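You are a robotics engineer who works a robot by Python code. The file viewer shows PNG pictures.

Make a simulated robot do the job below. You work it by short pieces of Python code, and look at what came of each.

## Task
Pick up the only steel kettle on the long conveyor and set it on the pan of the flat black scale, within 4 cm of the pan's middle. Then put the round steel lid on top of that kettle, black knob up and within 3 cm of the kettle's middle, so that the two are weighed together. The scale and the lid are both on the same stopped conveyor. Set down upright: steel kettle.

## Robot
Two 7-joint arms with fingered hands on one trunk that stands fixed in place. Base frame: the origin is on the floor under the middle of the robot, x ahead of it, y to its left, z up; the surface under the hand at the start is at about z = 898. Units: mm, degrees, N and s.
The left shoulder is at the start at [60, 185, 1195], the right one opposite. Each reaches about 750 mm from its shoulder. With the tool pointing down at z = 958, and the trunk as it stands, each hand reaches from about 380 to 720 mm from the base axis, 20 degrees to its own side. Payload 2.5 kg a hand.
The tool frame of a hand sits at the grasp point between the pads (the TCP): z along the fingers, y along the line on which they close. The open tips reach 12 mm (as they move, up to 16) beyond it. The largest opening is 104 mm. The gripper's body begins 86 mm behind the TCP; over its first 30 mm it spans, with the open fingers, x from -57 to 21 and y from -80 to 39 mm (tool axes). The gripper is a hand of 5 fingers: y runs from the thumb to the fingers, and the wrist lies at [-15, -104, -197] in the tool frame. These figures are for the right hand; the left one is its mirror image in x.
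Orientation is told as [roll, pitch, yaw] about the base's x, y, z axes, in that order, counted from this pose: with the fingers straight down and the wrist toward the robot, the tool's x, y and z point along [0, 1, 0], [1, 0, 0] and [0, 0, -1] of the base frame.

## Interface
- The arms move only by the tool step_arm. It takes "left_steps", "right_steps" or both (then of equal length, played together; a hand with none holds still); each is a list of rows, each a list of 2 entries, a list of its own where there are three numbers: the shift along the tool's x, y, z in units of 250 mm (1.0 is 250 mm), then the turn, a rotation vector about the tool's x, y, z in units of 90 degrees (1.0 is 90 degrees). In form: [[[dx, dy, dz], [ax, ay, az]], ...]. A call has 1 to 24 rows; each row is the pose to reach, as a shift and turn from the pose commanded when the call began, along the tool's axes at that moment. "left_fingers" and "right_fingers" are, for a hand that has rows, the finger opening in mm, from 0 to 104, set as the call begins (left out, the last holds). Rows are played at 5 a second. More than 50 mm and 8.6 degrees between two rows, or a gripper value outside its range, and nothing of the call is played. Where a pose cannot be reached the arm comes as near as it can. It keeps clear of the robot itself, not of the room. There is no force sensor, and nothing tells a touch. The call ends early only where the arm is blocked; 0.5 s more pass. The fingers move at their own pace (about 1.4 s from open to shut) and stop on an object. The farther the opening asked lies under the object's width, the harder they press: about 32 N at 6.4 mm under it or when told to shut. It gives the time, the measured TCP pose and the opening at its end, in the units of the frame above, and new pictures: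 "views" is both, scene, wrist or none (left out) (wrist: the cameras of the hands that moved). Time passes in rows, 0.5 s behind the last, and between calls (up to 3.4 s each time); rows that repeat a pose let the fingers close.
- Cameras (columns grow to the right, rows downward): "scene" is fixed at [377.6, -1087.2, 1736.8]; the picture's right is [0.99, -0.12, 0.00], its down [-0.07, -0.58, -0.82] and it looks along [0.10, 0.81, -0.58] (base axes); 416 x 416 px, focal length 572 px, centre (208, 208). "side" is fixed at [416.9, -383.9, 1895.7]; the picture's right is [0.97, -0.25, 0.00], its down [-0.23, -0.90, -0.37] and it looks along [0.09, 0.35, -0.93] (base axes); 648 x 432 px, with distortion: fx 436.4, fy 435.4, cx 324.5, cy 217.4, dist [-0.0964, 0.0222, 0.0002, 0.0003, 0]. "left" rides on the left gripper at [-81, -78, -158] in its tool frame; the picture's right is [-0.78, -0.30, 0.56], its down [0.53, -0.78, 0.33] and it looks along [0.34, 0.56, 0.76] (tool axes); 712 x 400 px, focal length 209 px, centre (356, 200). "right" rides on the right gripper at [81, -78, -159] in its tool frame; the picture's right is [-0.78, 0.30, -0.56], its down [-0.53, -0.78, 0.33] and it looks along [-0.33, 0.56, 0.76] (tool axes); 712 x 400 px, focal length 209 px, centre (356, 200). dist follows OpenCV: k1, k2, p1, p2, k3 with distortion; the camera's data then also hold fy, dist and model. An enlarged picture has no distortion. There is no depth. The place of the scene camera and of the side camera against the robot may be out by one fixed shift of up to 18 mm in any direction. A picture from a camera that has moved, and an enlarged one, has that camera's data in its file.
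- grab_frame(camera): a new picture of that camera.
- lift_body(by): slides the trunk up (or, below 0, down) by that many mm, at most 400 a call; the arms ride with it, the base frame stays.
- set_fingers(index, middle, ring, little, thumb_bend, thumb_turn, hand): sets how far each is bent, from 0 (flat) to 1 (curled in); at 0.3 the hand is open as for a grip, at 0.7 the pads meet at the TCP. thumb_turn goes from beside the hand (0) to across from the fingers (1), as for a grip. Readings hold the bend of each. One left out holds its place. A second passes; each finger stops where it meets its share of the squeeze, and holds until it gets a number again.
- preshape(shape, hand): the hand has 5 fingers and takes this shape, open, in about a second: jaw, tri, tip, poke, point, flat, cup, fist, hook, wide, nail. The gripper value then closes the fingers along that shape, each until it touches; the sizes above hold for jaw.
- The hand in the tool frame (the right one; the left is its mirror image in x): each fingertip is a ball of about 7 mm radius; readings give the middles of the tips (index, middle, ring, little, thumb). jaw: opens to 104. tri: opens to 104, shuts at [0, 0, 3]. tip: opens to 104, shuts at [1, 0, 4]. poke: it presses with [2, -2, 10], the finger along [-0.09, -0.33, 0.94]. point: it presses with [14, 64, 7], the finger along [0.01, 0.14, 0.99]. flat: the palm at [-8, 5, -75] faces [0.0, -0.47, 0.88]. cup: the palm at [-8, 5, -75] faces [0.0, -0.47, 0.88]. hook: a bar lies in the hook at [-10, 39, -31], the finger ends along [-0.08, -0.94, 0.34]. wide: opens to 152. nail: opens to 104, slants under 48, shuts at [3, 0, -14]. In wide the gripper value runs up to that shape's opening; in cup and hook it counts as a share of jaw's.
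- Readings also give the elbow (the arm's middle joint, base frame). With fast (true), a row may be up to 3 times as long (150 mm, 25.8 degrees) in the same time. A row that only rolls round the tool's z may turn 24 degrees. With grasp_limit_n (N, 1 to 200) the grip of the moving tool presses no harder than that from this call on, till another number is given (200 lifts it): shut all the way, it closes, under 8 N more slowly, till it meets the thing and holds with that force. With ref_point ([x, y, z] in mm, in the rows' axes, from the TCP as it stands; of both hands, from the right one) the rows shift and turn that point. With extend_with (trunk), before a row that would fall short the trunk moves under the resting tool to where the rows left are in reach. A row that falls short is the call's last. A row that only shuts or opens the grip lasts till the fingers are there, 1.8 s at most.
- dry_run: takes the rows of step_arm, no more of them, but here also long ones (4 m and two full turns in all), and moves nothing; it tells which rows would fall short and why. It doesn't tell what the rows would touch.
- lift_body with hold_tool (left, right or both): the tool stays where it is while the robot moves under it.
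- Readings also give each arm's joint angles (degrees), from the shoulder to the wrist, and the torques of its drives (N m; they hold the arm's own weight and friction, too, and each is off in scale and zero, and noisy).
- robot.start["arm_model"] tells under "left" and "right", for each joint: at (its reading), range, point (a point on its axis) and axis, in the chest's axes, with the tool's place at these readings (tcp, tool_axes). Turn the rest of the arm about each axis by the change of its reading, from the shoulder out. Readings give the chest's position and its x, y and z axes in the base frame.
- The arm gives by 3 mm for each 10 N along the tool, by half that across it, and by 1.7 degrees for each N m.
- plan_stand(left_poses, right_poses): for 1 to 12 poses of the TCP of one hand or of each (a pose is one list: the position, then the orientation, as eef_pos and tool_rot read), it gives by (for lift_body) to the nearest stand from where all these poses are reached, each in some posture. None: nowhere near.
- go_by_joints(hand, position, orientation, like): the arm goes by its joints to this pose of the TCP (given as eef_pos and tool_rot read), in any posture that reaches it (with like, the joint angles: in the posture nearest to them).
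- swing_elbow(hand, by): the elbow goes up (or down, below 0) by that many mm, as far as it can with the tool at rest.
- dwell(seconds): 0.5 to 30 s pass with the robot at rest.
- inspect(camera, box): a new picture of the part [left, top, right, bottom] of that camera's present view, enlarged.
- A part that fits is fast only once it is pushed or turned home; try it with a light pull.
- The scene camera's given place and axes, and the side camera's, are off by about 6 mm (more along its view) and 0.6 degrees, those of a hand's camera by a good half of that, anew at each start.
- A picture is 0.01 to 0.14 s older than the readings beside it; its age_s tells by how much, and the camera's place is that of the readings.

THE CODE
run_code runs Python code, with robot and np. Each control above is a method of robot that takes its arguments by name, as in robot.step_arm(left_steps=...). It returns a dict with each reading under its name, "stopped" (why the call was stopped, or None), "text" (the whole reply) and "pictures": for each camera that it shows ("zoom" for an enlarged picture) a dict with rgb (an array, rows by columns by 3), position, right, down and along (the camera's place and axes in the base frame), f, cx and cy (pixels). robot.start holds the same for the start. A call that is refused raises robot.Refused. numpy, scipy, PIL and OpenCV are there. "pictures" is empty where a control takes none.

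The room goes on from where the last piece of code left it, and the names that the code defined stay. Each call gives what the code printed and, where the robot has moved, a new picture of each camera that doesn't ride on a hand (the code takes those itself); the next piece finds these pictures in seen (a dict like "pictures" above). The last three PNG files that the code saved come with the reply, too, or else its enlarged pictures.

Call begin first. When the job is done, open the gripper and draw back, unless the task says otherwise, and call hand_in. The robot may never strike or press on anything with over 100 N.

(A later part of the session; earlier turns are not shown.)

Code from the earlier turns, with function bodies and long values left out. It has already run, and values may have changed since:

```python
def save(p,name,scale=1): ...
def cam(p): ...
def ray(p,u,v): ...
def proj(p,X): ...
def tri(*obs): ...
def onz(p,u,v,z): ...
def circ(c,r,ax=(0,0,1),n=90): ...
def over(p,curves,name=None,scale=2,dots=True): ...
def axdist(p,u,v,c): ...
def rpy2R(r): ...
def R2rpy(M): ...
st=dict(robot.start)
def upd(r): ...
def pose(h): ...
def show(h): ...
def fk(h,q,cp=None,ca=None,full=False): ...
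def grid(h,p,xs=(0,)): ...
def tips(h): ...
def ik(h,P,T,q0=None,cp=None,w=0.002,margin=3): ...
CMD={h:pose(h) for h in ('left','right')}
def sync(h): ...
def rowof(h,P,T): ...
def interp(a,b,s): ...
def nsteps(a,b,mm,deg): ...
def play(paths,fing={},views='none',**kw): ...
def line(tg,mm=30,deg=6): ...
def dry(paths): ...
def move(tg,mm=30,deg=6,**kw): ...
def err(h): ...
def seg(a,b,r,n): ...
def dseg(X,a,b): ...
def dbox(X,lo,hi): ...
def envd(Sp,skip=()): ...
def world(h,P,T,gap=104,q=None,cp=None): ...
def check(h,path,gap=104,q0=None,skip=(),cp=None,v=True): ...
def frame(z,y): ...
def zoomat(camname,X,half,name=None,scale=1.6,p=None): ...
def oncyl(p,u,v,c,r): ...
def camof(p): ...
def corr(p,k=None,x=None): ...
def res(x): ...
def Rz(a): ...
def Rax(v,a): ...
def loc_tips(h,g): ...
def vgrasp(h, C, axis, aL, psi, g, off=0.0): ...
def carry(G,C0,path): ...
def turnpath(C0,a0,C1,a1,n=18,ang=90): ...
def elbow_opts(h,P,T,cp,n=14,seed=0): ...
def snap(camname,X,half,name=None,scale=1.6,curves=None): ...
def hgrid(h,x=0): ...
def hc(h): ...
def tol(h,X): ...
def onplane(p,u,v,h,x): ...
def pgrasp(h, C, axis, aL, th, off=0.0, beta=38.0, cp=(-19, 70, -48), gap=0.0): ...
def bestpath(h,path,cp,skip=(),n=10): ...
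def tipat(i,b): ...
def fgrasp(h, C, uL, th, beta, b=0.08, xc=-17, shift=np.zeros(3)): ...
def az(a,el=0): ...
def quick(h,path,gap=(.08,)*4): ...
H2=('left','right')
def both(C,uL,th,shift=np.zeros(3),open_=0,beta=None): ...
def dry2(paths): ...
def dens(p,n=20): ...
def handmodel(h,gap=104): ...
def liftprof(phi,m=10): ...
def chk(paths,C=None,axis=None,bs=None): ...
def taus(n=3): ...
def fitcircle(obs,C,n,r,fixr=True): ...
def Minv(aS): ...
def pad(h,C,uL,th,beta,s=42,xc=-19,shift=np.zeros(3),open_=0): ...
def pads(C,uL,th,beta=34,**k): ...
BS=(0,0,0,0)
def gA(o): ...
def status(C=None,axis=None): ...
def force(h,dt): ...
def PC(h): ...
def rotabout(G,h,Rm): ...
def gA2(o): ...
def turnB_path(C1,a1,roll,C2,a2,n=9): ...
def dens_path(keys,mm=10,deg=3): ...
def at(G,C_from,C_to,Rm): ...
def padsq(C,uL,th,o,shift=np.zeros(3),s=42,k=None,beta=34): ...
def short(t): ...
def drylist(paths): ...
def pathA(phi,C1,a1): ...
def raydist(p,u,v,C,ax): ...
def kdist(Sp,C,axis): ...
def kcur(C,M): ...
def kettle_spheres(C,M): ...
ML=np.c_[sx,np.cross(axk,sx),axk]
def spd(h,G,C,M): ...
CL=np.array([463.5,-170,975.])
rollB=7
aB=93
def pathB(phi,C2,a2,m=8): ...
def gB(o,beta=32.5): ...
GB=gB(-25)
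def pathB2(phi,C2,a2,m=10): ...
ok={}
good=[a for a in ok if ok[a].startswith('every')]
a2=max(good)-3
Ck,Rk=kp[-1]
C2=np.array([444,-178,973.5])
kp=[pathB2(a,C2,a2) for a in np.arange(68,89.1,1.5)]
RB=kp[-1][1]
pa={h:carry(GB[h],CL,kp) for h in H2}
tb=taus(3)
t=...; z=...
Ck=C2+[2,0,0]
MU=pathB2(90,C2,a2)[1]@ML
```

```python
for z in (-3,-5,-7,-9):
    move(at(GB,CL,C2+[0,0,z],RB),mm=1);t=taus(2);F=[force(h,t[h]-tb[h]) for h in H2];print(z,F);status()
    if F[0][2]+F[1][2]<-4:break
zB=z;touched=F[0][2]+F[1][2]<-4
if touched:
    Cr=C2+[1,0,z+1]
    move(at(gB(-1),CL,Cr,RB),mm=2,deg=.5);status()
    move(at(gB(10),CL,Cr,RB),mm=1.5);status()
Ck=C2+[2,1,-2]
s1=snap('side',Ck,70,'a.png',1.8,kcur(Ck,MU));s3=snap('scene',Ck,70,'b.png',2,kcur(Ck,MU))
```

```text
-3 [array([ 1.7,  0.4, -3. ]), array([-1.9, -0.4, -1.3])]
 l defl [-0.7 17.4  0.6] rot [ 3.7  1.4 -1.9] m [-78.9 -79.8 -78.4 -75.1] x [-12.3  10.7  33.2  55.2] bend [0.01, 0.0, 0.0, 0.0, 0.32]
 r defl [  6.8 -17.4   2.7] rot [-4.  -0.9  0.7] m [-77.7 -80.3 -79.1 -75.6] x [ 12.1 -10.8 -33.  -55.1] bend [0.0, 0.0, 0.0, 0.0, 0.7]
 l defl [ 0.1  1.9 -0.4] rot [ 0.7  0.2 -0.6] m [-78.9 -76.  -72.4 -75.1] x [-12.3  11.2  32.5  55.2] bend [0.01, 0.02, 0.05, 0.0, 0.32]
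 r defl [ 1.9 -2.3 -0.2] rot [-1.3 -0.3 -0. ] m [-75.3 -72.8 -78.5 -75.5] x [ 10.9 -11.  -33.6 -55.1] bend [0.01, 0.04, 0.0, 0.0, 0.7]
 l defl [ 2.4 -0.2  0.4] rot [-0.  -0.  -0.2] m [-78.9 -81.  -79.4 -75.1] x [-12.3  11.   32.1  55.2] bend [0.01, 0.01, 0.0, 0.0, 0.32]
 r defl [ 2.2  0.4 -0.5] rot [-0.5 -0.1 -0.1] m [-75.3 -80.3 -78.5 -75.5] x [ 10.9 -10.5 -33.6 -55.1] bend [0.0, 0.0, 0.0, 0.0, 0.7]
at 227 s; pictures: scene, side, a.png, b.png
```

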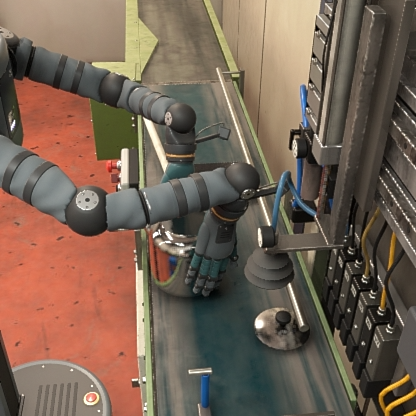

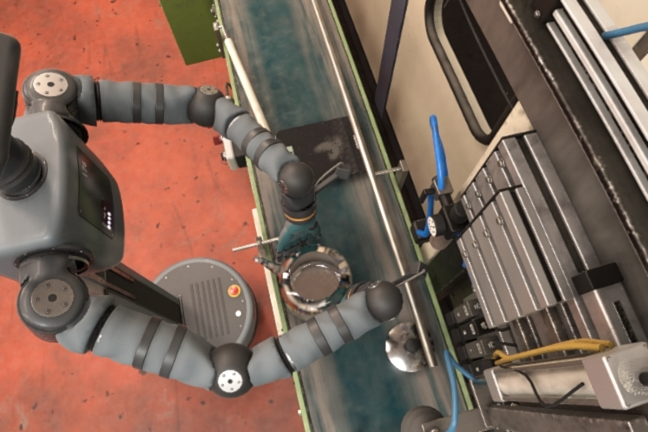

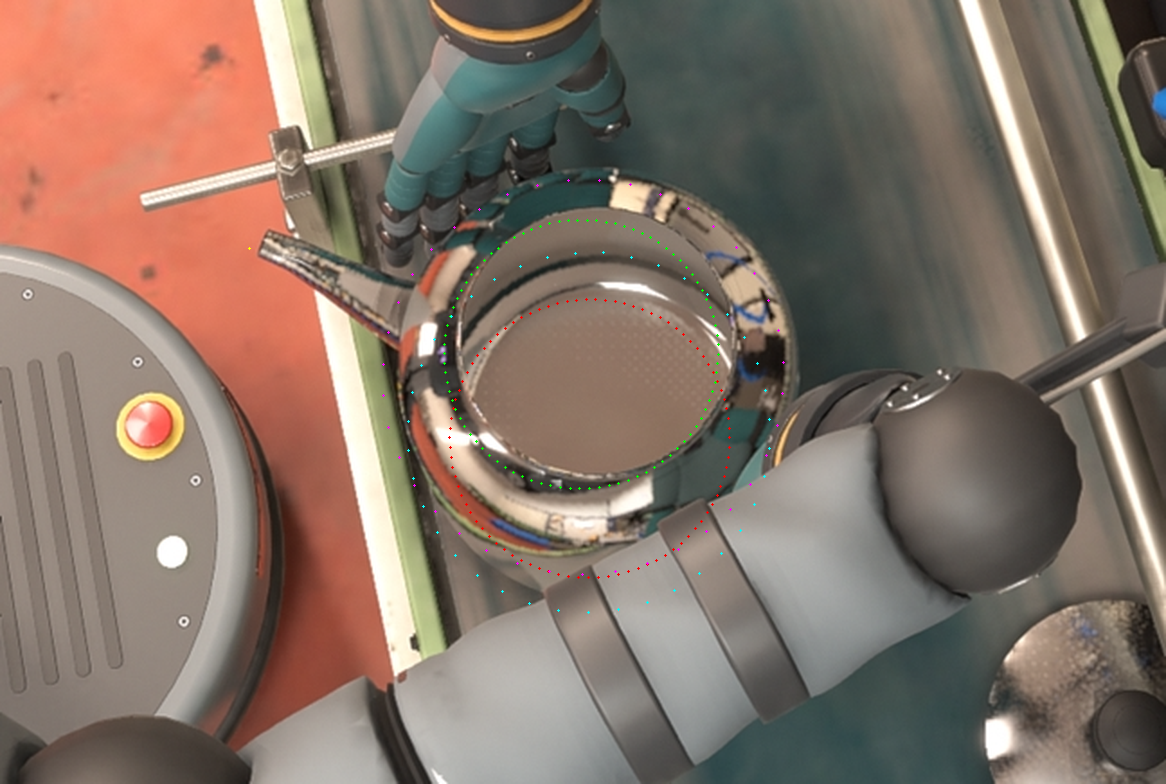

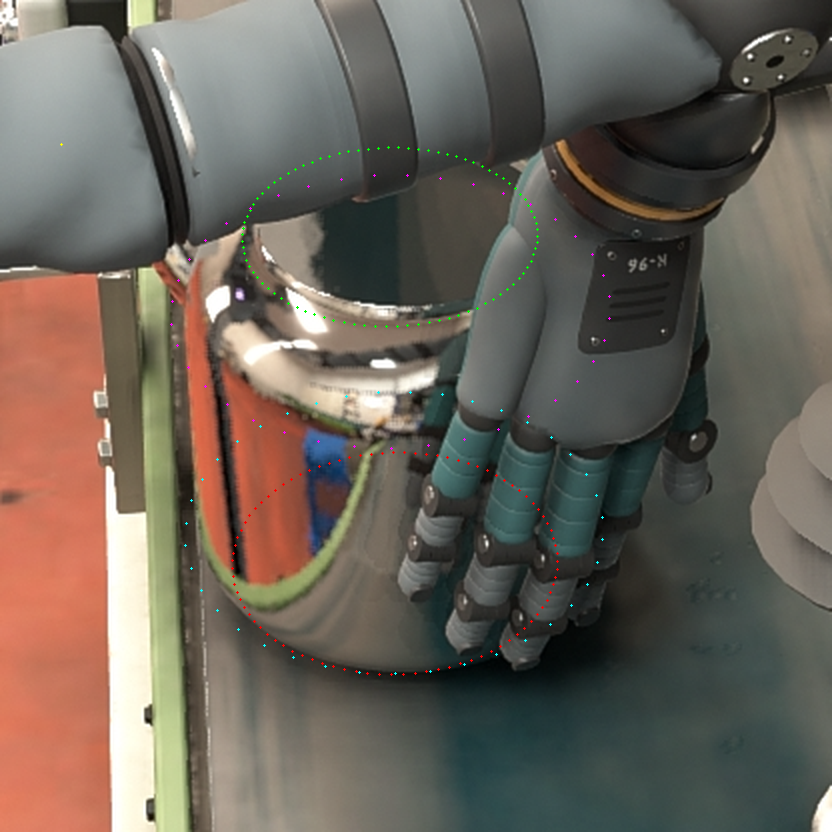

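```python
print(fitcircle([(s1,1.8,[(597,208),(735,345),(597,489),(456,350),(500,455),(690,245),(500,248)]),(s3,2,[(252,235),(300,298),(380,320),(450,315)])],[449,-175,1046],[0,0,1],49,False))
CU=np.array([450,-175,973.5]);sp=onz(s1,266/1.8,243/1.8,1042);aS=np.degrees(np.arctan2(sp[1]-CU[1],sp[0]-CU[0]));print(sp,aS)
def Mup(a):return Rz(a)
MU=Mup(aS);ZU=np.array([0,0,1.])
def multi(keys,mm=14,deg=4):
    segs=[]
    for a_,b_ in zip(keys[:-1],keys[1:]):
        n=max(nsteps(a_[h],b_[h],mm,deg) for h in a_ if h in b_);segs.append({h:[interp(a_[h],b_[h],(i+1)/n) for i in range(n)] for h in b_})
    return {h:sum([s[h] for s in segs],[]) for h in keys[-1]}
k0={h:CMD[h] for h in H2}
k1={'left':(CMD['left'][0]+[4,12,35],CMD['left'][1]),'right':(CMD['right'][0]+[-8,-12,35],CMD['right'][1])}
k2=pads(CU+[0,0,128],az(102),85,33,open_=24)
k3=pads(CU+[0,0,135],az(85),45,33,open_=26)
k4=pads(CU+[0,0,130],az(68),22,33,open_=26)
pa=multi([k0,k1,k2,k3,k4]);chk(pa,CU,ZU);print('spout',[float(spd('left',x,CU,MU)) for x in pa['left']]);print(short(dry(pa)))
for aC,thC,hz_ in ((68,14,15),(64,14,15),(68,20,15),(68,10,5)):
    for o in (0,12):
        G=pads(CU,az(aC),thC,36,shift=np.array([0,0,hz_*1.]),s=43,open_=o);k=kdist(world('left',*G['left'],BS),CU,ZU)
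        print(aC,thC,hz_,o,[float(spd(h,G[h],CU,MU)) for h in H2],[quick(h,[G[h]],BS)[0] for h in H2],[float(k[i*8:i*8+8].min().round(1)) for i in range(4)],k[32:39].min().round(1))
```

```text
(array([ 450.7, -178. , 1051. ]), array([-0.053, -0.058,  0.997]), 50.0, np.float64(0.7))
[ 343.9 -109.  1042. ] 148.1161295455892
left ikerr 0.0 q [ 52.  25. -70. 123.  12. -58. 148.] [('rod', 22), ('nearrail', 25), ('belt', 40), ('post', 48)]
   kettle 12.3
right ikerr 62.8 q [ 124.  104. -144.  141.    8.  -35.  169.] [('reg', 31), ('belt', 40), ('mach', 50), ('hs3', 58)]
   kettle 12.8
spout [11.0, 12.5, 15.1, 17.4, 21.1, 27.2, 35.0, 44.0, 51.5, 59.8, 69.0, 68.9, 69.4, 70.5, 72.0, 74.1, 76.0, 77.8, 80.0, 82.4, 85.2, 88.2, 90.3, 92.8, 94.8, 96.9, 98.4, 98.9, 99.7, 100.7]
right hand would fall short: row 20, 21, 22, 23, 24 (row 20: joint 4 at its end (1 is at the shoulder); short by 3.0 mm and 2.0 degrees; the last pose
68 14 15 0 [20.9, 57.6] [(23, 'rod'), (49, 'belt')] [-1.9, 1.4, 1.0, -1.2] 6.3
68 14 15 12 [32.5, 69.0] [(19, 'nearrail'), (49, 'belt')] [10.1, 13.4, 13.0, 10.6] 14.7
64 14 15 0 [29.7, 50.7] [(22, 'rod'), (49, 'belt')] [-1.9, 1.4, 1.0, -1.2] 6.3
64 14 15 12 [41.4, 62.0] [(17, 'nearrail'), (49, 'belt')] [10.1, 13.4, 13.0, 10.6] 14.7
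68 20 15 0 [25.6, 61.1] [(31, 'rod'), (50, 'belt')] [-1.5, 1.4, 1.0, -0.6] 6.9
68 20 15 12 [36.3, 72.1] [(19, 'nearrail'), (50, 'belt')] [10.4, 13.4, 13.0, 11.2] 14.9
68 10 5 0 [20.3, 54.7] [(10, 'rod'), (38, 'belt')] [-2.1, 1.4, 1.0, -1.6] 0.2
68 10 5 12 [31.7, 66.5] [(5, 'rod'), (38, 'belt')] [9.9, 13.4, 13.0, 10.3] 9.8
at 227 s; pictures: scene, side
```

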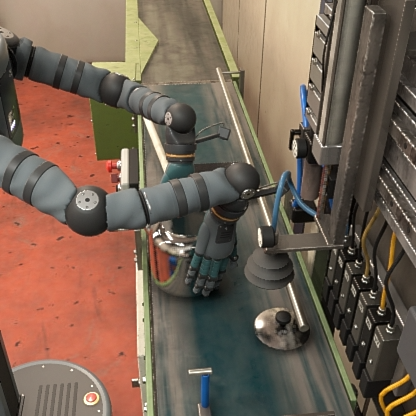

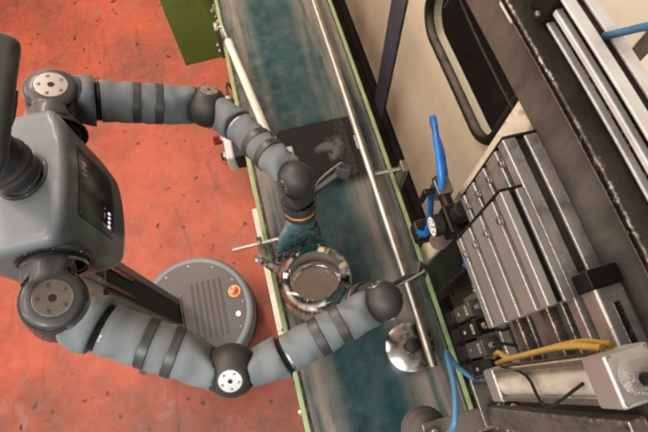

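```python
aC=72;thC=16;SHC=np.array([0,0,15.])
k2={'left':pad('left',CU+[0,0,100],az(102),85,33,open_=26),'right':pad('right',CU+[0,0,45],az(100),80,32,open_=32)}
k3={'left':pad('left',CU+[0,0,105],az(85),45,33,open_=28),'right':pad('right',CU+[0,0,35],az(88),45,32,open_=32)}
k4={'left':pad('left',CU+[0,0,90],az(aC),20,33,open_=26),'right':pad('right',CU+[0,0,25],az(aC+3),18,33,open_=28)}
pa=multi([k0,k1,k2,k3,k4]);chk(pa,CU,ZU);print('spout',min(float(spd('left',x,CU,MU)) for x in pa['left']));t=dry(pa);print(short(t));assert t.startswith('every row')
play(pa);show('left');show('right');status()
s1=snap('side',CU,60,'a.png',2,kcur(CU,MU));s3=snap('scene',CU,60,'b.png',2,kcur(CU,MU));s2=snap('left',CU,90,'c.png',1.8,kcur(CU,MU))
```

```text
left ikerr 0.0 q [ 48.  25. -77. 121.  -4. -57. 158.] [('rod', 22), ('nearrail', 25), ('belt', 40), ('post', 48)]
   kettle 12.3
right ikerr 71.7 q [ 110.  109. -144.  141.   -6.  -28.  169.] [('reg', 31), ('belt', 40), ('hs3', 59), ('hs4', 59)]
   kettle 12.8
spout 11.0
every row is in reach
left pos [426.1, -133.2, 1095.7] rot [-78.8, 16.7, 16.4] gap 95.8 bend [0.01, 0.01, 0.0, 0.0, 0.32, 0.0] 
  q [41.4, 23.4, -71.1, 120.8, -3.5, -56.1, 150.2] tau [8.29, -1.37, 4.46, 4.1, -1.02, 0.42, -0.15] elbow [233.9, 273.4, 1086.2] stopped None chest [2.9, -1.7, 1275.2]
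right pos [403.3, -197.7, 1030.6] rot [79.7, 14.4, -49.3] gap 0.0 bend [0.0, 0.0, 0.0, 0.0, 0.7, 0.0] 
  q [-35.1, 31.0, 3.5, 133.5, -2.8, -25.0, 127.0] tau [1.29, 4.12, 2.05, 4.99, -0.26, 0.88, -0.16] elbow [-53.9, -325.1, 1076.4] stopped None chest [2.9, -1.7, 1275.2]
 l defl [ 2.7 -2.2 -2.1] rot [-0.   0.  -0.2] m [-78.9 -81.  -79.4 -75.1] x [-12.3  11.   32.1  55.2] bend [0.01, 0.01, 0.0, 0.0, 0.32]
 r defl [1.1 0.9 0.1] rot [-0.6 -0.2  0.1] m [-77.5 -80.3 -78.5 -75.5] x [ 12.5 -10.5 -33.6 -55.1] bend [0.0, 0.0, 0.0, 0.0, 0.7]
at 235 s; pictures: scene, side, a.png, b.png, c.png
```

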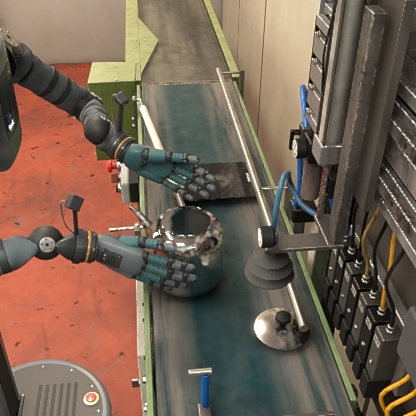

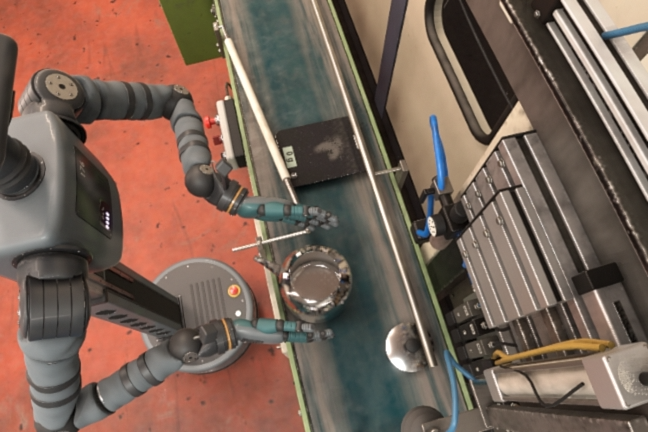

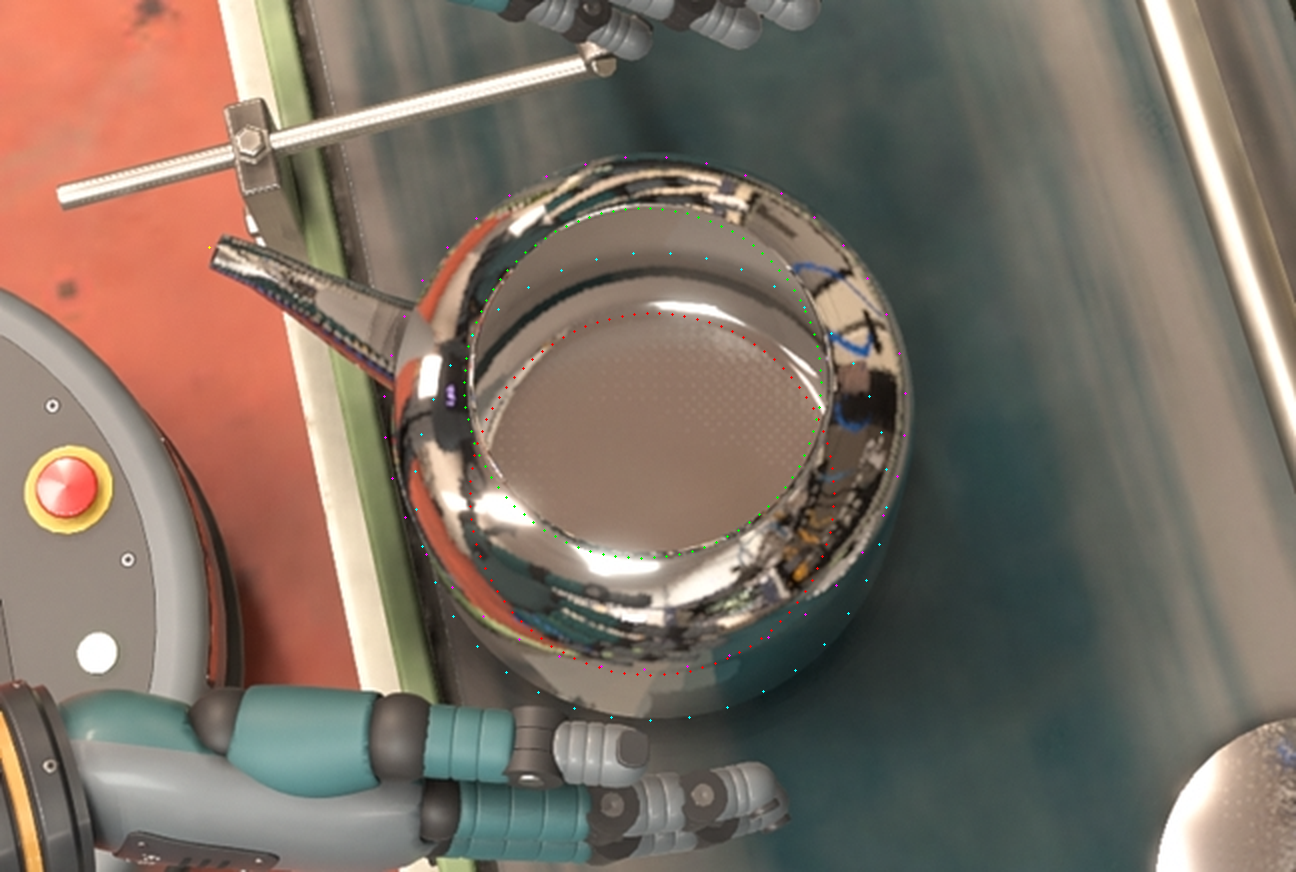

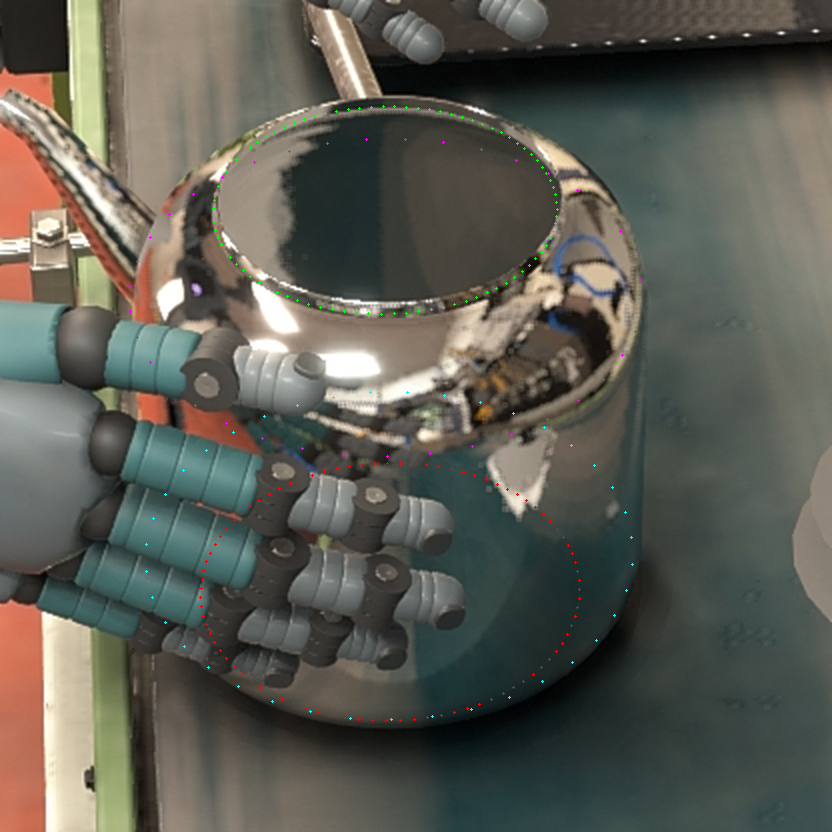

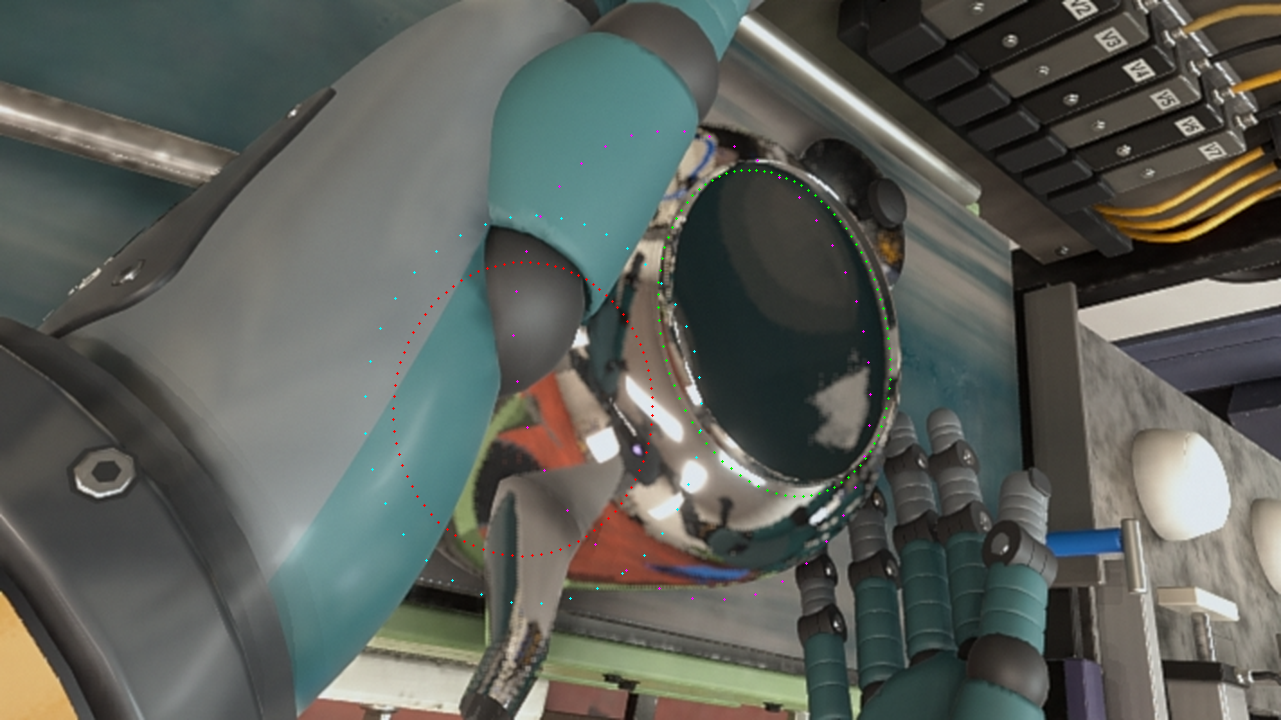

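```python
CU=np.array([451.3,-175.5,973.5]);aC=73;thC=17;SHC=np.array([0,0,8.]);CS=np.array([555,167,973.5+21.5])
def gC(o):return padsq(CU,az(aC),thC,o,SHC,s=43)
keysC=[(CU,np.eye(3)),(CU+[3,0,10],np.eye(3)),(np.array([515,-165,1005.]),Rz(8)),(np.array([548,-140,1048.]),Rz(12)),(np.array([550,0,1050.]),Rz(20)),(np.array([552,167,1050.]),Rz(27)),(CS,Rz(27))]
kp=[keysC[0]]+dens_path(keysC,28,5);print(len(kp))
Gr=pads(CU,az(aC),thC,37,shift=SHC,s=43);G=gC(-24)
print(drylist({h:carry(G[h],CU,kp) for h in H2}))
for h in H2:
    q=np.array(st[h+'_joint angles'])
    for i,(x,y) in enumerate(zip(carry(G[h],CU,kp),carry(Gr[h],CU,kp))):
        q,e=ik(h,*x,q)
        if i%3==0 or i==len(kp)-1:
            d=envd(world(h,*y,BS,q));k=min(d,key=d.get);print(h,q.round(),round(e,1),k,round(d[k]))
def kenv(C,M):
    Sp=np.vstack([np.c_[circ(C+M[:,2]*z,r,M[:,2],36),np.full(36,rr)] for z,r,rr in ((-58,58,16),(-45,66,8),(-35,66,8),(-25,66,8),(-15,66,8),(0,66,8),(20,66,8),(45,46,28))]+[kettle_spheres(C,M)])
    d=envd(Sp,('belt','scale','side'));k=min(d,key=d.get);return k,round(d[k])
print([kenv(C,Rm@MU) for C,Rm in kp])
pa=line(gC(11),mm=8,deg=2);chk(pa,CU,ZU);print('spout',min(float(spd('left',x,CU,MU)) for x in pa['left']),spd('left',Gr['left'],CU,MU));print(short(dry(pa)))
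```

```text
22
every row is in reach
left [ 27.  12. -74. 103. -30. -46. 160.] 0.0 rod 24
left [ 31.   9. -71.  99. -26. -50. 159.] 0.0 nearrail 34
left [ 37.   7. -67.  99. -21. -55. 156.] 0.0 nearrail 66
left [ 37.  14. -63. 106. -18. -58. 155.] 0.0 nearrail 83
left [ 34.  25. -60. 114. -16. -59. 157.] 0.0 nearrail 86
left [ 30.  38. -55. 120. -13. -55. 160.] 0.0 sleeve 85
left [ 25.  52. -48. 123. -11. -48. 166.] 0.0 sleeve 87
left [ 13.  49. -41. 114. -21. -37. 169.] 0.0 sleeve 38
right [-28.  14.  -6. 129. -15. -27. 124.] 0.0 belt 42
right [-15.  25.  -9. 126.  -4. -33. 124.] 0.0 belt 67
right [ -0.  31. -15. 123.   7. -39. 123.] 0.0 reg 93
right [  8.  26. -22. 122.   6. -44. 121.] 0.0 reg 71
right [ 13.  18. -29. 118.   1. -47. 119.] 0.0 reg 64
right [ 17.   7. -36. 111.  -6. -48. 119.] 0.0 nearrail 86
right [ 21.  -5. -41.  99. -12. -46. 120.] 0.0 farrail 87
right [ 19.  -8. -42.  86. -19. -34. 123.] 0.0 scale 42
[('nearrail', 48), ('nearrail', 48), ('nearrail', 44), ('nearrail', 43), ('nearrail', 46), ('farrail', 36), ('farrail', 27), ('farrail', 24), ('farrail', 24), ('farrail', 24), ('farrail', 24), ('farrail', 24), ('farrail', 24), ('farrail', 24), ('farrail', 23), ('farrail', 23), ('farrail', 23), ('farrail', 23), ('farrail', 23), ('farrail', 22), ('farrail', 9), ('farrail', 7)]
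left ikerr 0.0 q [ 28.  19. -73. 106. -27. -44. 158.] [('rod', 18), ('nearrail', 20), ('post', 30), ('belt', 42)]
   kettle 9.2
right ikerr 0.0 q [-32.  21.  -1. 130. -10. -25. 124.] [('belt', 42), ('side', 49), ('lid', 123), ('rod', 156)]
   kettle 9.2
spout 25.3 8.8
every row is in reach
at 235 s; pictures: scene, side
```

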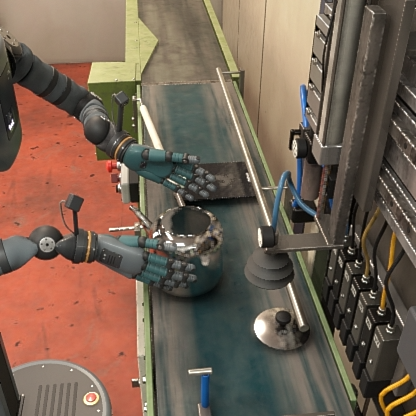

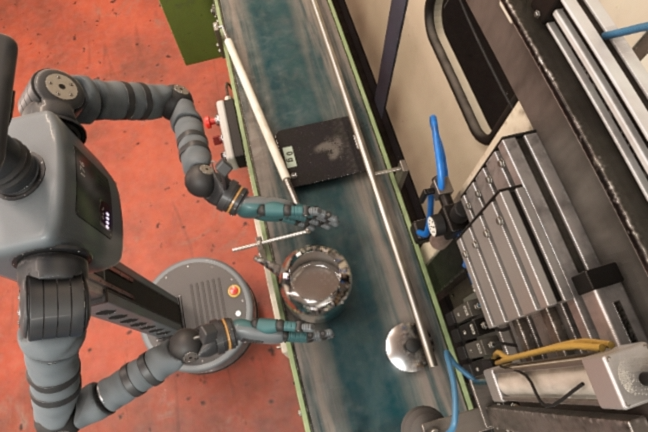

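```python
aC=71
pa=line(gC(11),mm=8,deg=2);t=dry(pa);assert t.startswith('every row');play(pa)
move(gC(6),mm=2);t0_=taus();status()
for o in (-10,-24):
    move(gC(o),mm=2,deg=.5);t=taus(2);print(o,[force(h,t[h]-t0_[h]) for h in H2]);status()
GC=gC(-24)
move(at(GC,CU,CU+[3,0,12],np.eye(3)),mm=2);t=taus(3);print('lift',[force(h,t[h]-t0_[h]) for h in H2]);status()
Ck=CU+[3,0,11]
s1=snap('side',Ck,60,'a.png',1.8,kcur(Ck,MU));s3=snap('scene',Ck,60,'b.png',2,kcur(Ck,MU))
```

```text
l defl [ 0.6 -0.8 -0.2] rot [ 0.1 -0.1 -0.5] m [-78.9 -81.  -79.4 -75.1] x [-12.3  11.   32.1  55.2] bend [0.01, 0.01, 0.0, 0.0, 0.32]
 r defl [-0.6  0.2 -0.8] rot [-0.1  0.1  0. ] m [-77.5 -80.3 -78.5 -75.5] x [ 12.5 -10.5 -33.6 -55.1] bend [0.0, 0.0, 0.0, 0.0, 0.7]
-10 [array([-2.8, -8.2, -0.2]), array([2.2, 8.2, 0.8])]
 l defl [ 3.4  5.6 -0.1] rot [ 1.2 -0.4  0.9] m [-79.4 -81.  -77.8 -74.6] x [-12.   11.   33.   55.1] bend [0.0, 0.01, 0.0, 0.0, 0.32]
 r defl [-0.9 -6.3  1. ] rot [-1.5  0.4 -0.8] m [-77.3 -80.3 -77.9 -76.4] x [ 11.9 -10.5 -32.8 -55.7] bend [0.01, 0.0, 0.0, 0.0, 0.7]
-24 [array([-11. , -23.7,   0.2]), array([ 5.3, 23.2,  2.1])]
 l defl [ 7.9 18.9  0. ] rot [ 3.4 -1.2  2.4] m [-78.1 -78.3 -79.6 -77.1] x [-11.6   9.6  32.6  54.7] bend [0.01, 0.02, 0.0, 0.0, 0.32]
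 r defl [ -5.2 -14.9   1.6] rot [-3.6  1.3 -1.9] m [-77.6 -80.7 -78.5 -77.9] x [ 12.5 -10.9 -32.1 -55. ] bend [0.0, 0.0, 0.0, 0.0, 0.7]
lift [array([ -8.6, -26.9,   1.6]), array([ 8.6, 23.5,  3.2])]
 l defl [10.3 21.2 -2.3] rot [ 3.9 -0.9  2.5] m [-78.3 -81.3 -77.9 -75.6] x [-11.   11.3  32.9  56.3] bend [0.0, 0.0, 0.0, 0.0, 0.32]
 r defl [ -7.3 -18.3  -1.3] rot [-3.8  1.5 -2.1] m [-78.9 -80.7 -79.  -74.4] x [ 12.3 -10.9 -32.  -54.9] bend [0.0, 0.0, 0.0, 0.01, 0.7]
at 250 s; pictures: scene, side, a.png, b.png
```

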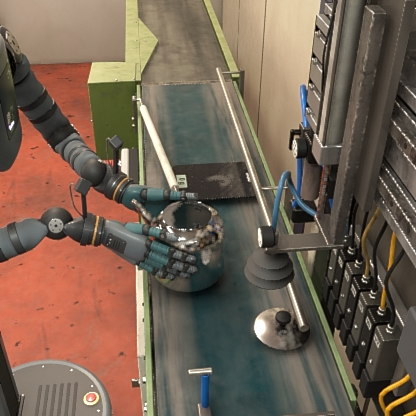

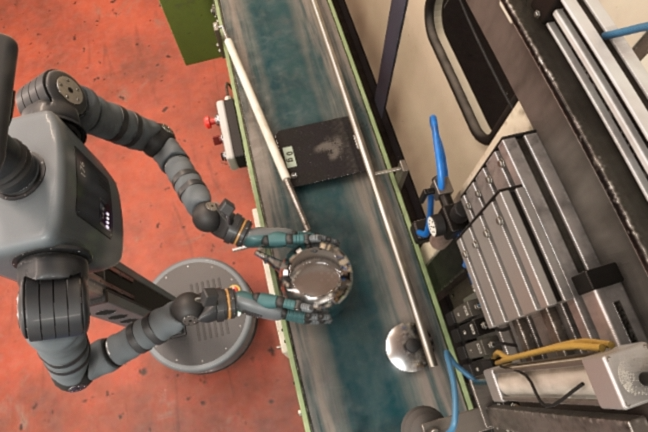

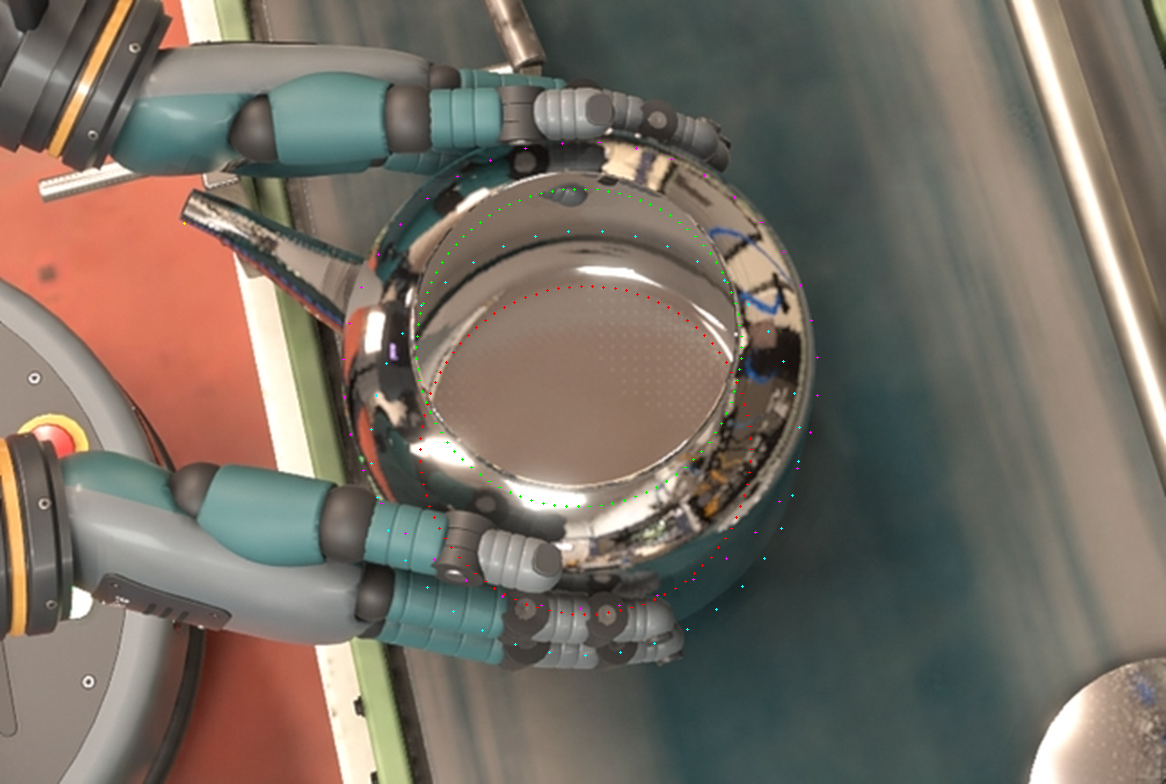

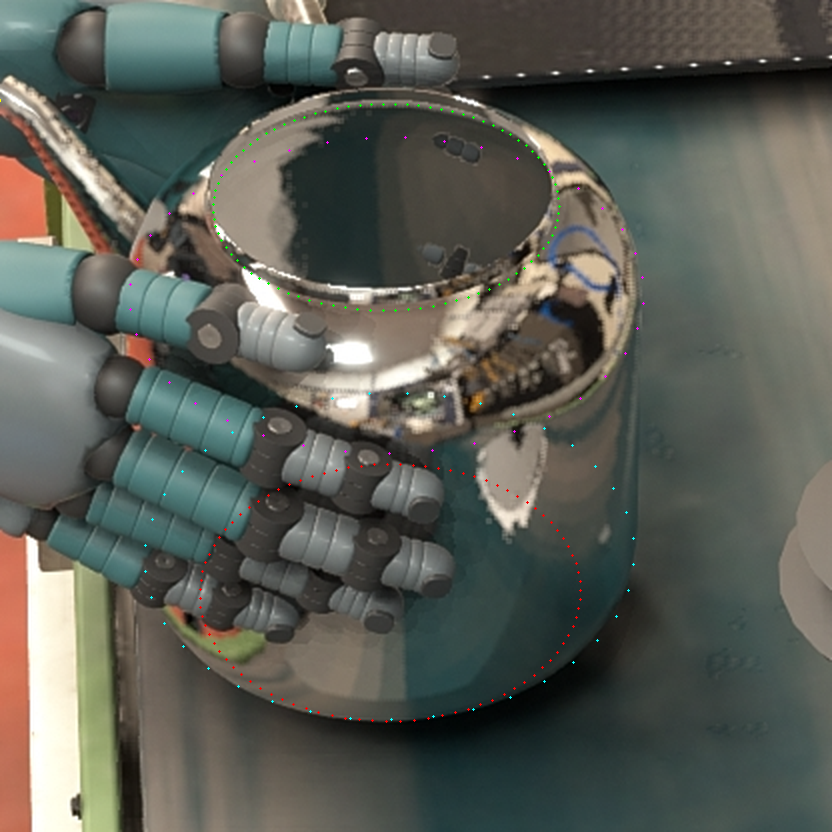

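```python
keysC=[(CU+[3,0,12],np.eye(3)),(np.array([515,-168,1005.]),Rz(9)),(np.array([545,-145,1050.]),Rz(14))]
kp=dens_path(keysC,9,1.5);pa={h:carry(GC[h],CU,kp) for h in H2};t=dry(pa);print(short(t));assert t.startswith('every row')
play(pa);status()
Ck,Rk=kp[-1];s3=snap('scene',Ck,60,'a.png',1.6,kcur(Ck,Rk@MU))
d=[(pose(h)[0]+pose(h)[1]@PC(h))-(CMD[h][0]+CMD[h][1]@PC(h)) for h in H2];assert np.linalg.norm(d[0]-d[1])>32
keysC=[keysC[-1],(np.array([548,0,1050.]),Rz(22)),(np.array([550,166,1050.]),Rz(29)),(np.array([550,166,1025.]),Rz(29))]
kp=dens_path(keysC,11,1.5);pa={h:carry(GC[h],CU,kp) for h in H2};t=dry(pa);print(short(t));assert t.startswith('every row')
play(pa);status();show('left');show('right')
Ck,Rk=kp[-1]
s1=snap('side',Ck,55,'b.png',2,kcur(Ck,Rk@MU));s3=snap('scene',Ck,55,'c.png',2,kcur(Ck,Rk@MU))
```

```text
every row is in reach
 l defl [ 4.4 17.3 -1.9] rot [ 3.4 -0.1  2.1] m [-78.9 -80.5 -80.1 -75.7] x [-11.6  11.3  33.3  54.8] bend [0.0, 0.0, 0.0, 0.0, 0.32]
 r defl [ -1.1 -18.2   2. ] rot [-3.9  0.7 -2.2] m [-79.  -80.7 -79.8 -75.7] x [ 11.  -10.9 -32.4 -54.7] bend [0.0, 0.0, 0.0, 0.0, 0.7]
every row is in reach
 l defl [-1.1 18.7 -1.6] rot [3.3 0.9 2. ] m [-79.2 -80.5 -80.  -78.1] x [-12.8  11.3  31.6  55.4] bend [0.0, 0.0, 0.0, 0.0, 0.32]
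 r defl [  5.7 -18.   -3.3] rot [-3.6 -0.3 -2.4] m [-77.9 -80.8 -76.8 -74.4] x [ 11.6 -10.5 -32.8 -55.9] bend [0.0, 0.0, 0.01, 0.0, 0.7]
left pos [516.1, 158.9, 1062.2] rot [-79.1, 13.5, 48.2] gap 96.0 bend [0.0, 0.0, 0.0, 0.0, 0.32, 0.0] 
  q [5.8, 44.8, -26.2, 121.0, -8.1, -42.3, 147.8] tau [9.05, -3.28, -2.23, 12.37, 1.28, 6.02, 0.52] elbow [99.5, 370.0, 1081.8] stopped None chest [4.2, 2.5, 1275.2]
right pos [516.5, 161.4, 1060.6] rot [79.2, 13.5, -28.6] gap 0.0 bend [0.0, 0.0, 0.01, 0.0, 0.7, 0.0] 
  q [27.4, 0.5, -53.0, 93.7, -19.9, -47.0, 136.7] tau [7.06, -18.71, -5.93, 9.5, 1.97, 5.95, 0.79] elbow [192.0, -171.5, 1041.0] stopped None chest [4.2, 2.5, 1275.2]
at 261 s; pictures: scene, side, a.png, b.png, c.png
```

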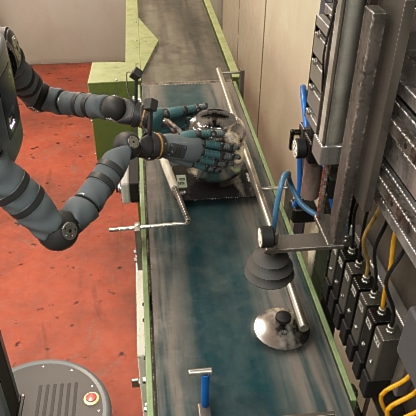

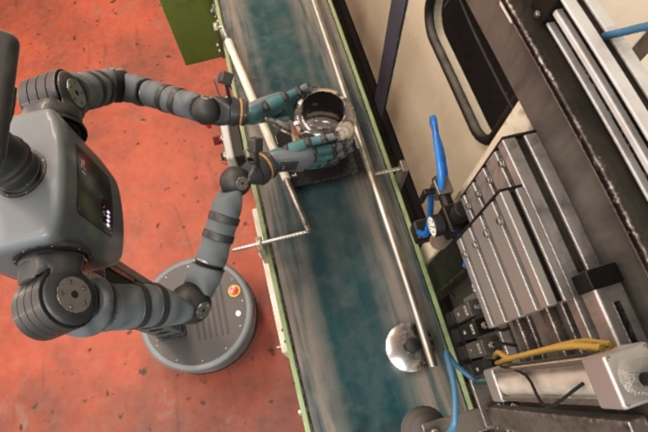

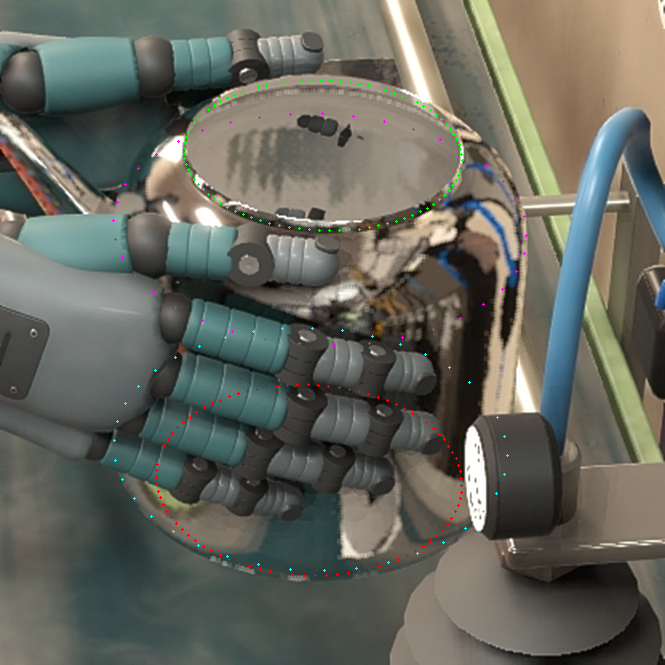

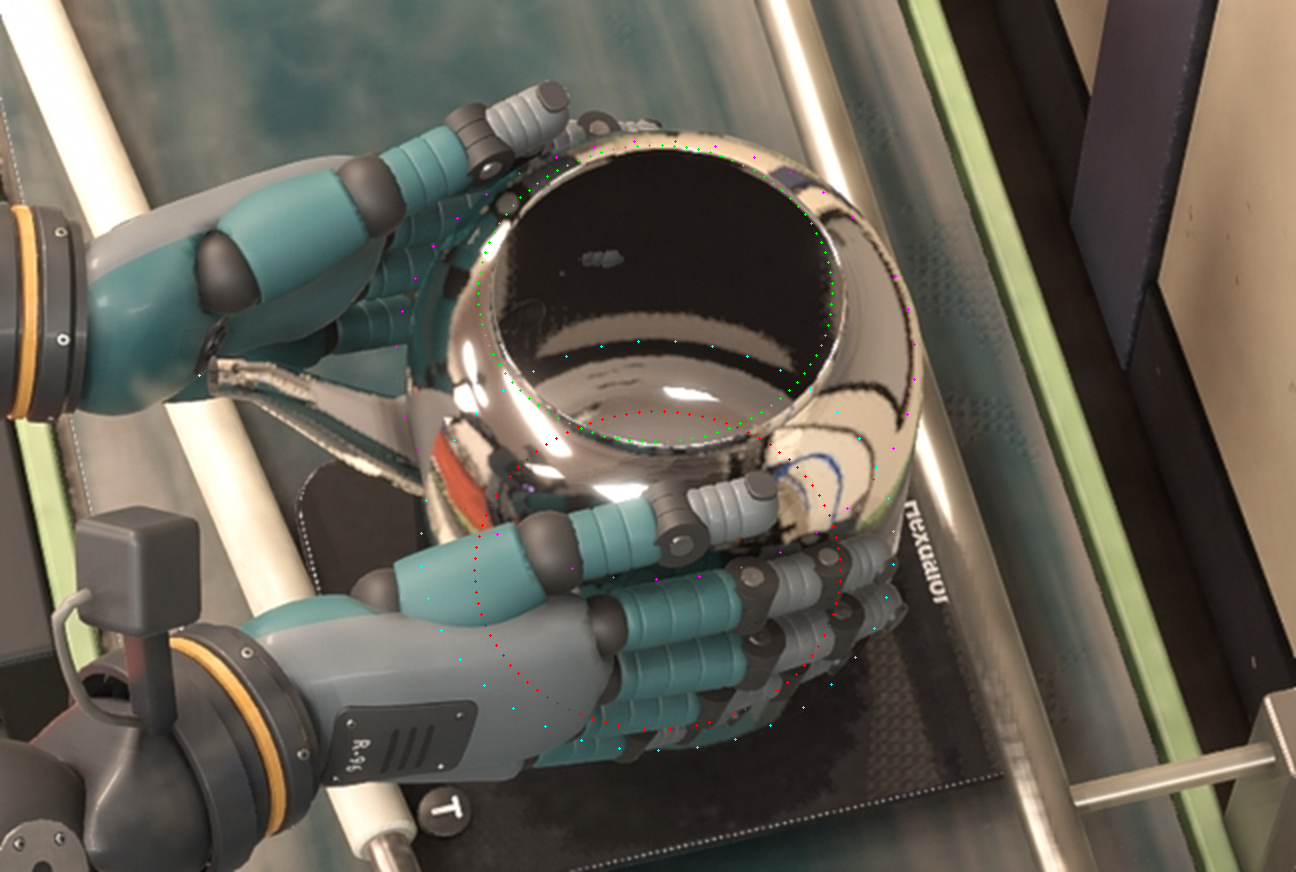

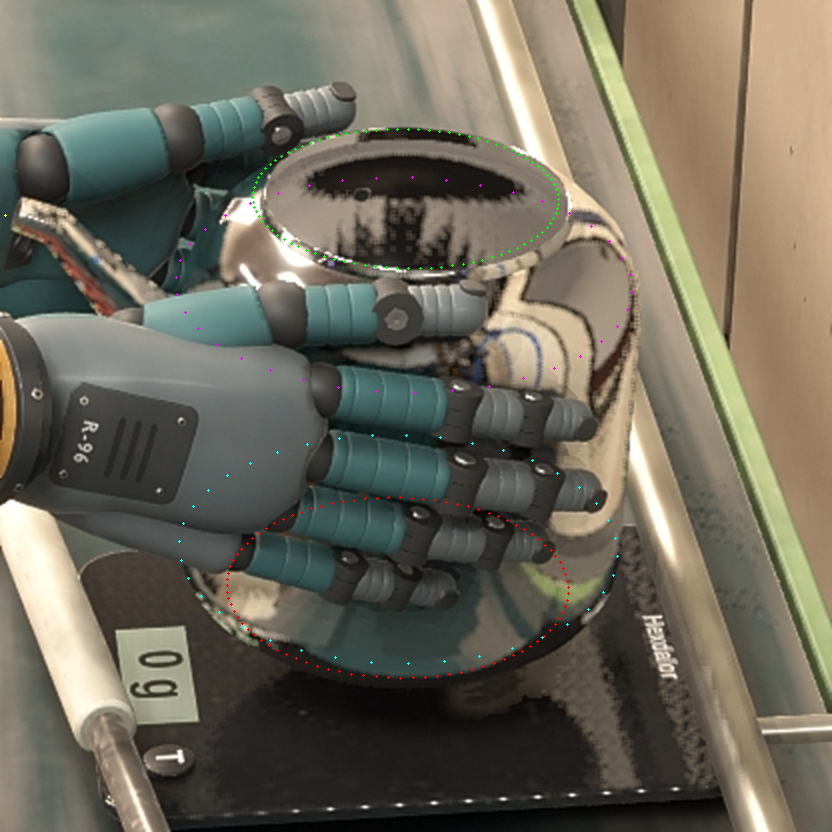

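```python
def linefrom(p1,a,b,p2,c,d,y):
    A=[];B=[]
    for p,u,v in ((p1,a,b),(p2,c,d)):
        o,d1=ray(p,u[0]/2,u[1]/2);_,d2=ray(p,v[0]/2,v[1]/2);n=np.cross(d1,d2);A.append(n);B.append(n@o)
    A.append([0,1,0]);B.append(y);return np.linalg.solve(A,B).round(1)
print('rail',linefrom(s1,(790,20),(1063,850),s3,(492,10),(790,820),167))
print('rail edges',[onz(s1,u/2,v/2,961).tolist() for u,v in [(757,5),(812,5),(1030,850),(1093,850)]])
print('mouth',fitcircle([(s1,2,[(670,149),(846,300),(670,449),(494,300),(545,405),(795,405),(790,190),(550,192)]),(s3,2,[(260,205),(570,205),(415,130),(415,276),(310,258),(520,258)])],[553,166,1098],[0,0,1],49.5,False))
tb=taus(2);RC=Rz(29);CS=np.array([552.5,168,995.])
for z in (14,8,4,2,0,-2,-4,-6):
    move(at(GC,CU,CS+[0,0,z],RC),mm=2);t=taus(2);F=[force(h,t[h]-tb[h]) for h in H2];print(z,F)
    if F[0][2]+F[1][2]<-3.5:break
zS=z;status()
Ck=CS+[3,-1,0];s1=snap('side',Ck,55,'b.png',2,kcur(Ck,RC@MU));s3=snap('scene',Ck,55,'c.png',2,kcur(Ck,RC@MU))
```

```text
rail [ 630.6  167.  1014.1]
rail edges [[634.2, 364.8, 961.0], [652.2, 360.3, 961.0], [634.2, 37.4, 961.0], [652.8, 32.7, 961.0]]
mouth (array([ 553.3,  163.7, 1097.2]), array([-0.023, -0.019,  1.   ]), 48.9, np.float64(1.3))
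14 [array([-1.4, -0.1,  0.2]), array([-0.6, -0. , -0.3])]
8 [array([-1.5, -0.8,  0.2]), array([-0.4,  0.5, -0.6])]
4 [array([-0.3, -1.5, -0.5]), array([-2.3,  0. ,  0.1])]
2 [array([ 0.4, -1.7, -1.2]), array([ 0.3,  1.1, -0.8])]
0 [array([-1. , -1. , -0.6]), array([-1.2, -0.6, -2.4])]
-2 [array([-0.2, -1.5, -1.7]), array([-1.5, -1. , -3.3])]
 l defl [-0.3 20.3 -0. ] rot [3.6 0.9 1.8] m [-79.2 -80.5 -79.3 -75.9] x [-11.2  11.3  32.5  55.5] bend [0.0, 0.0, 0.0, 0.0, 0.32]
 r defl [  4.9 -16.5  -2.2] rot [-4.1 -0.9 -2.5] m [-79.6 -80.8 -79.5 -75.7] x [ 11.3 -10.5 -33.1 -54.6] bend [0.0, 0.0, 0.0, 0.0, 0.7]
at 275 s; pictures: scene, side, b.png, c.png
```

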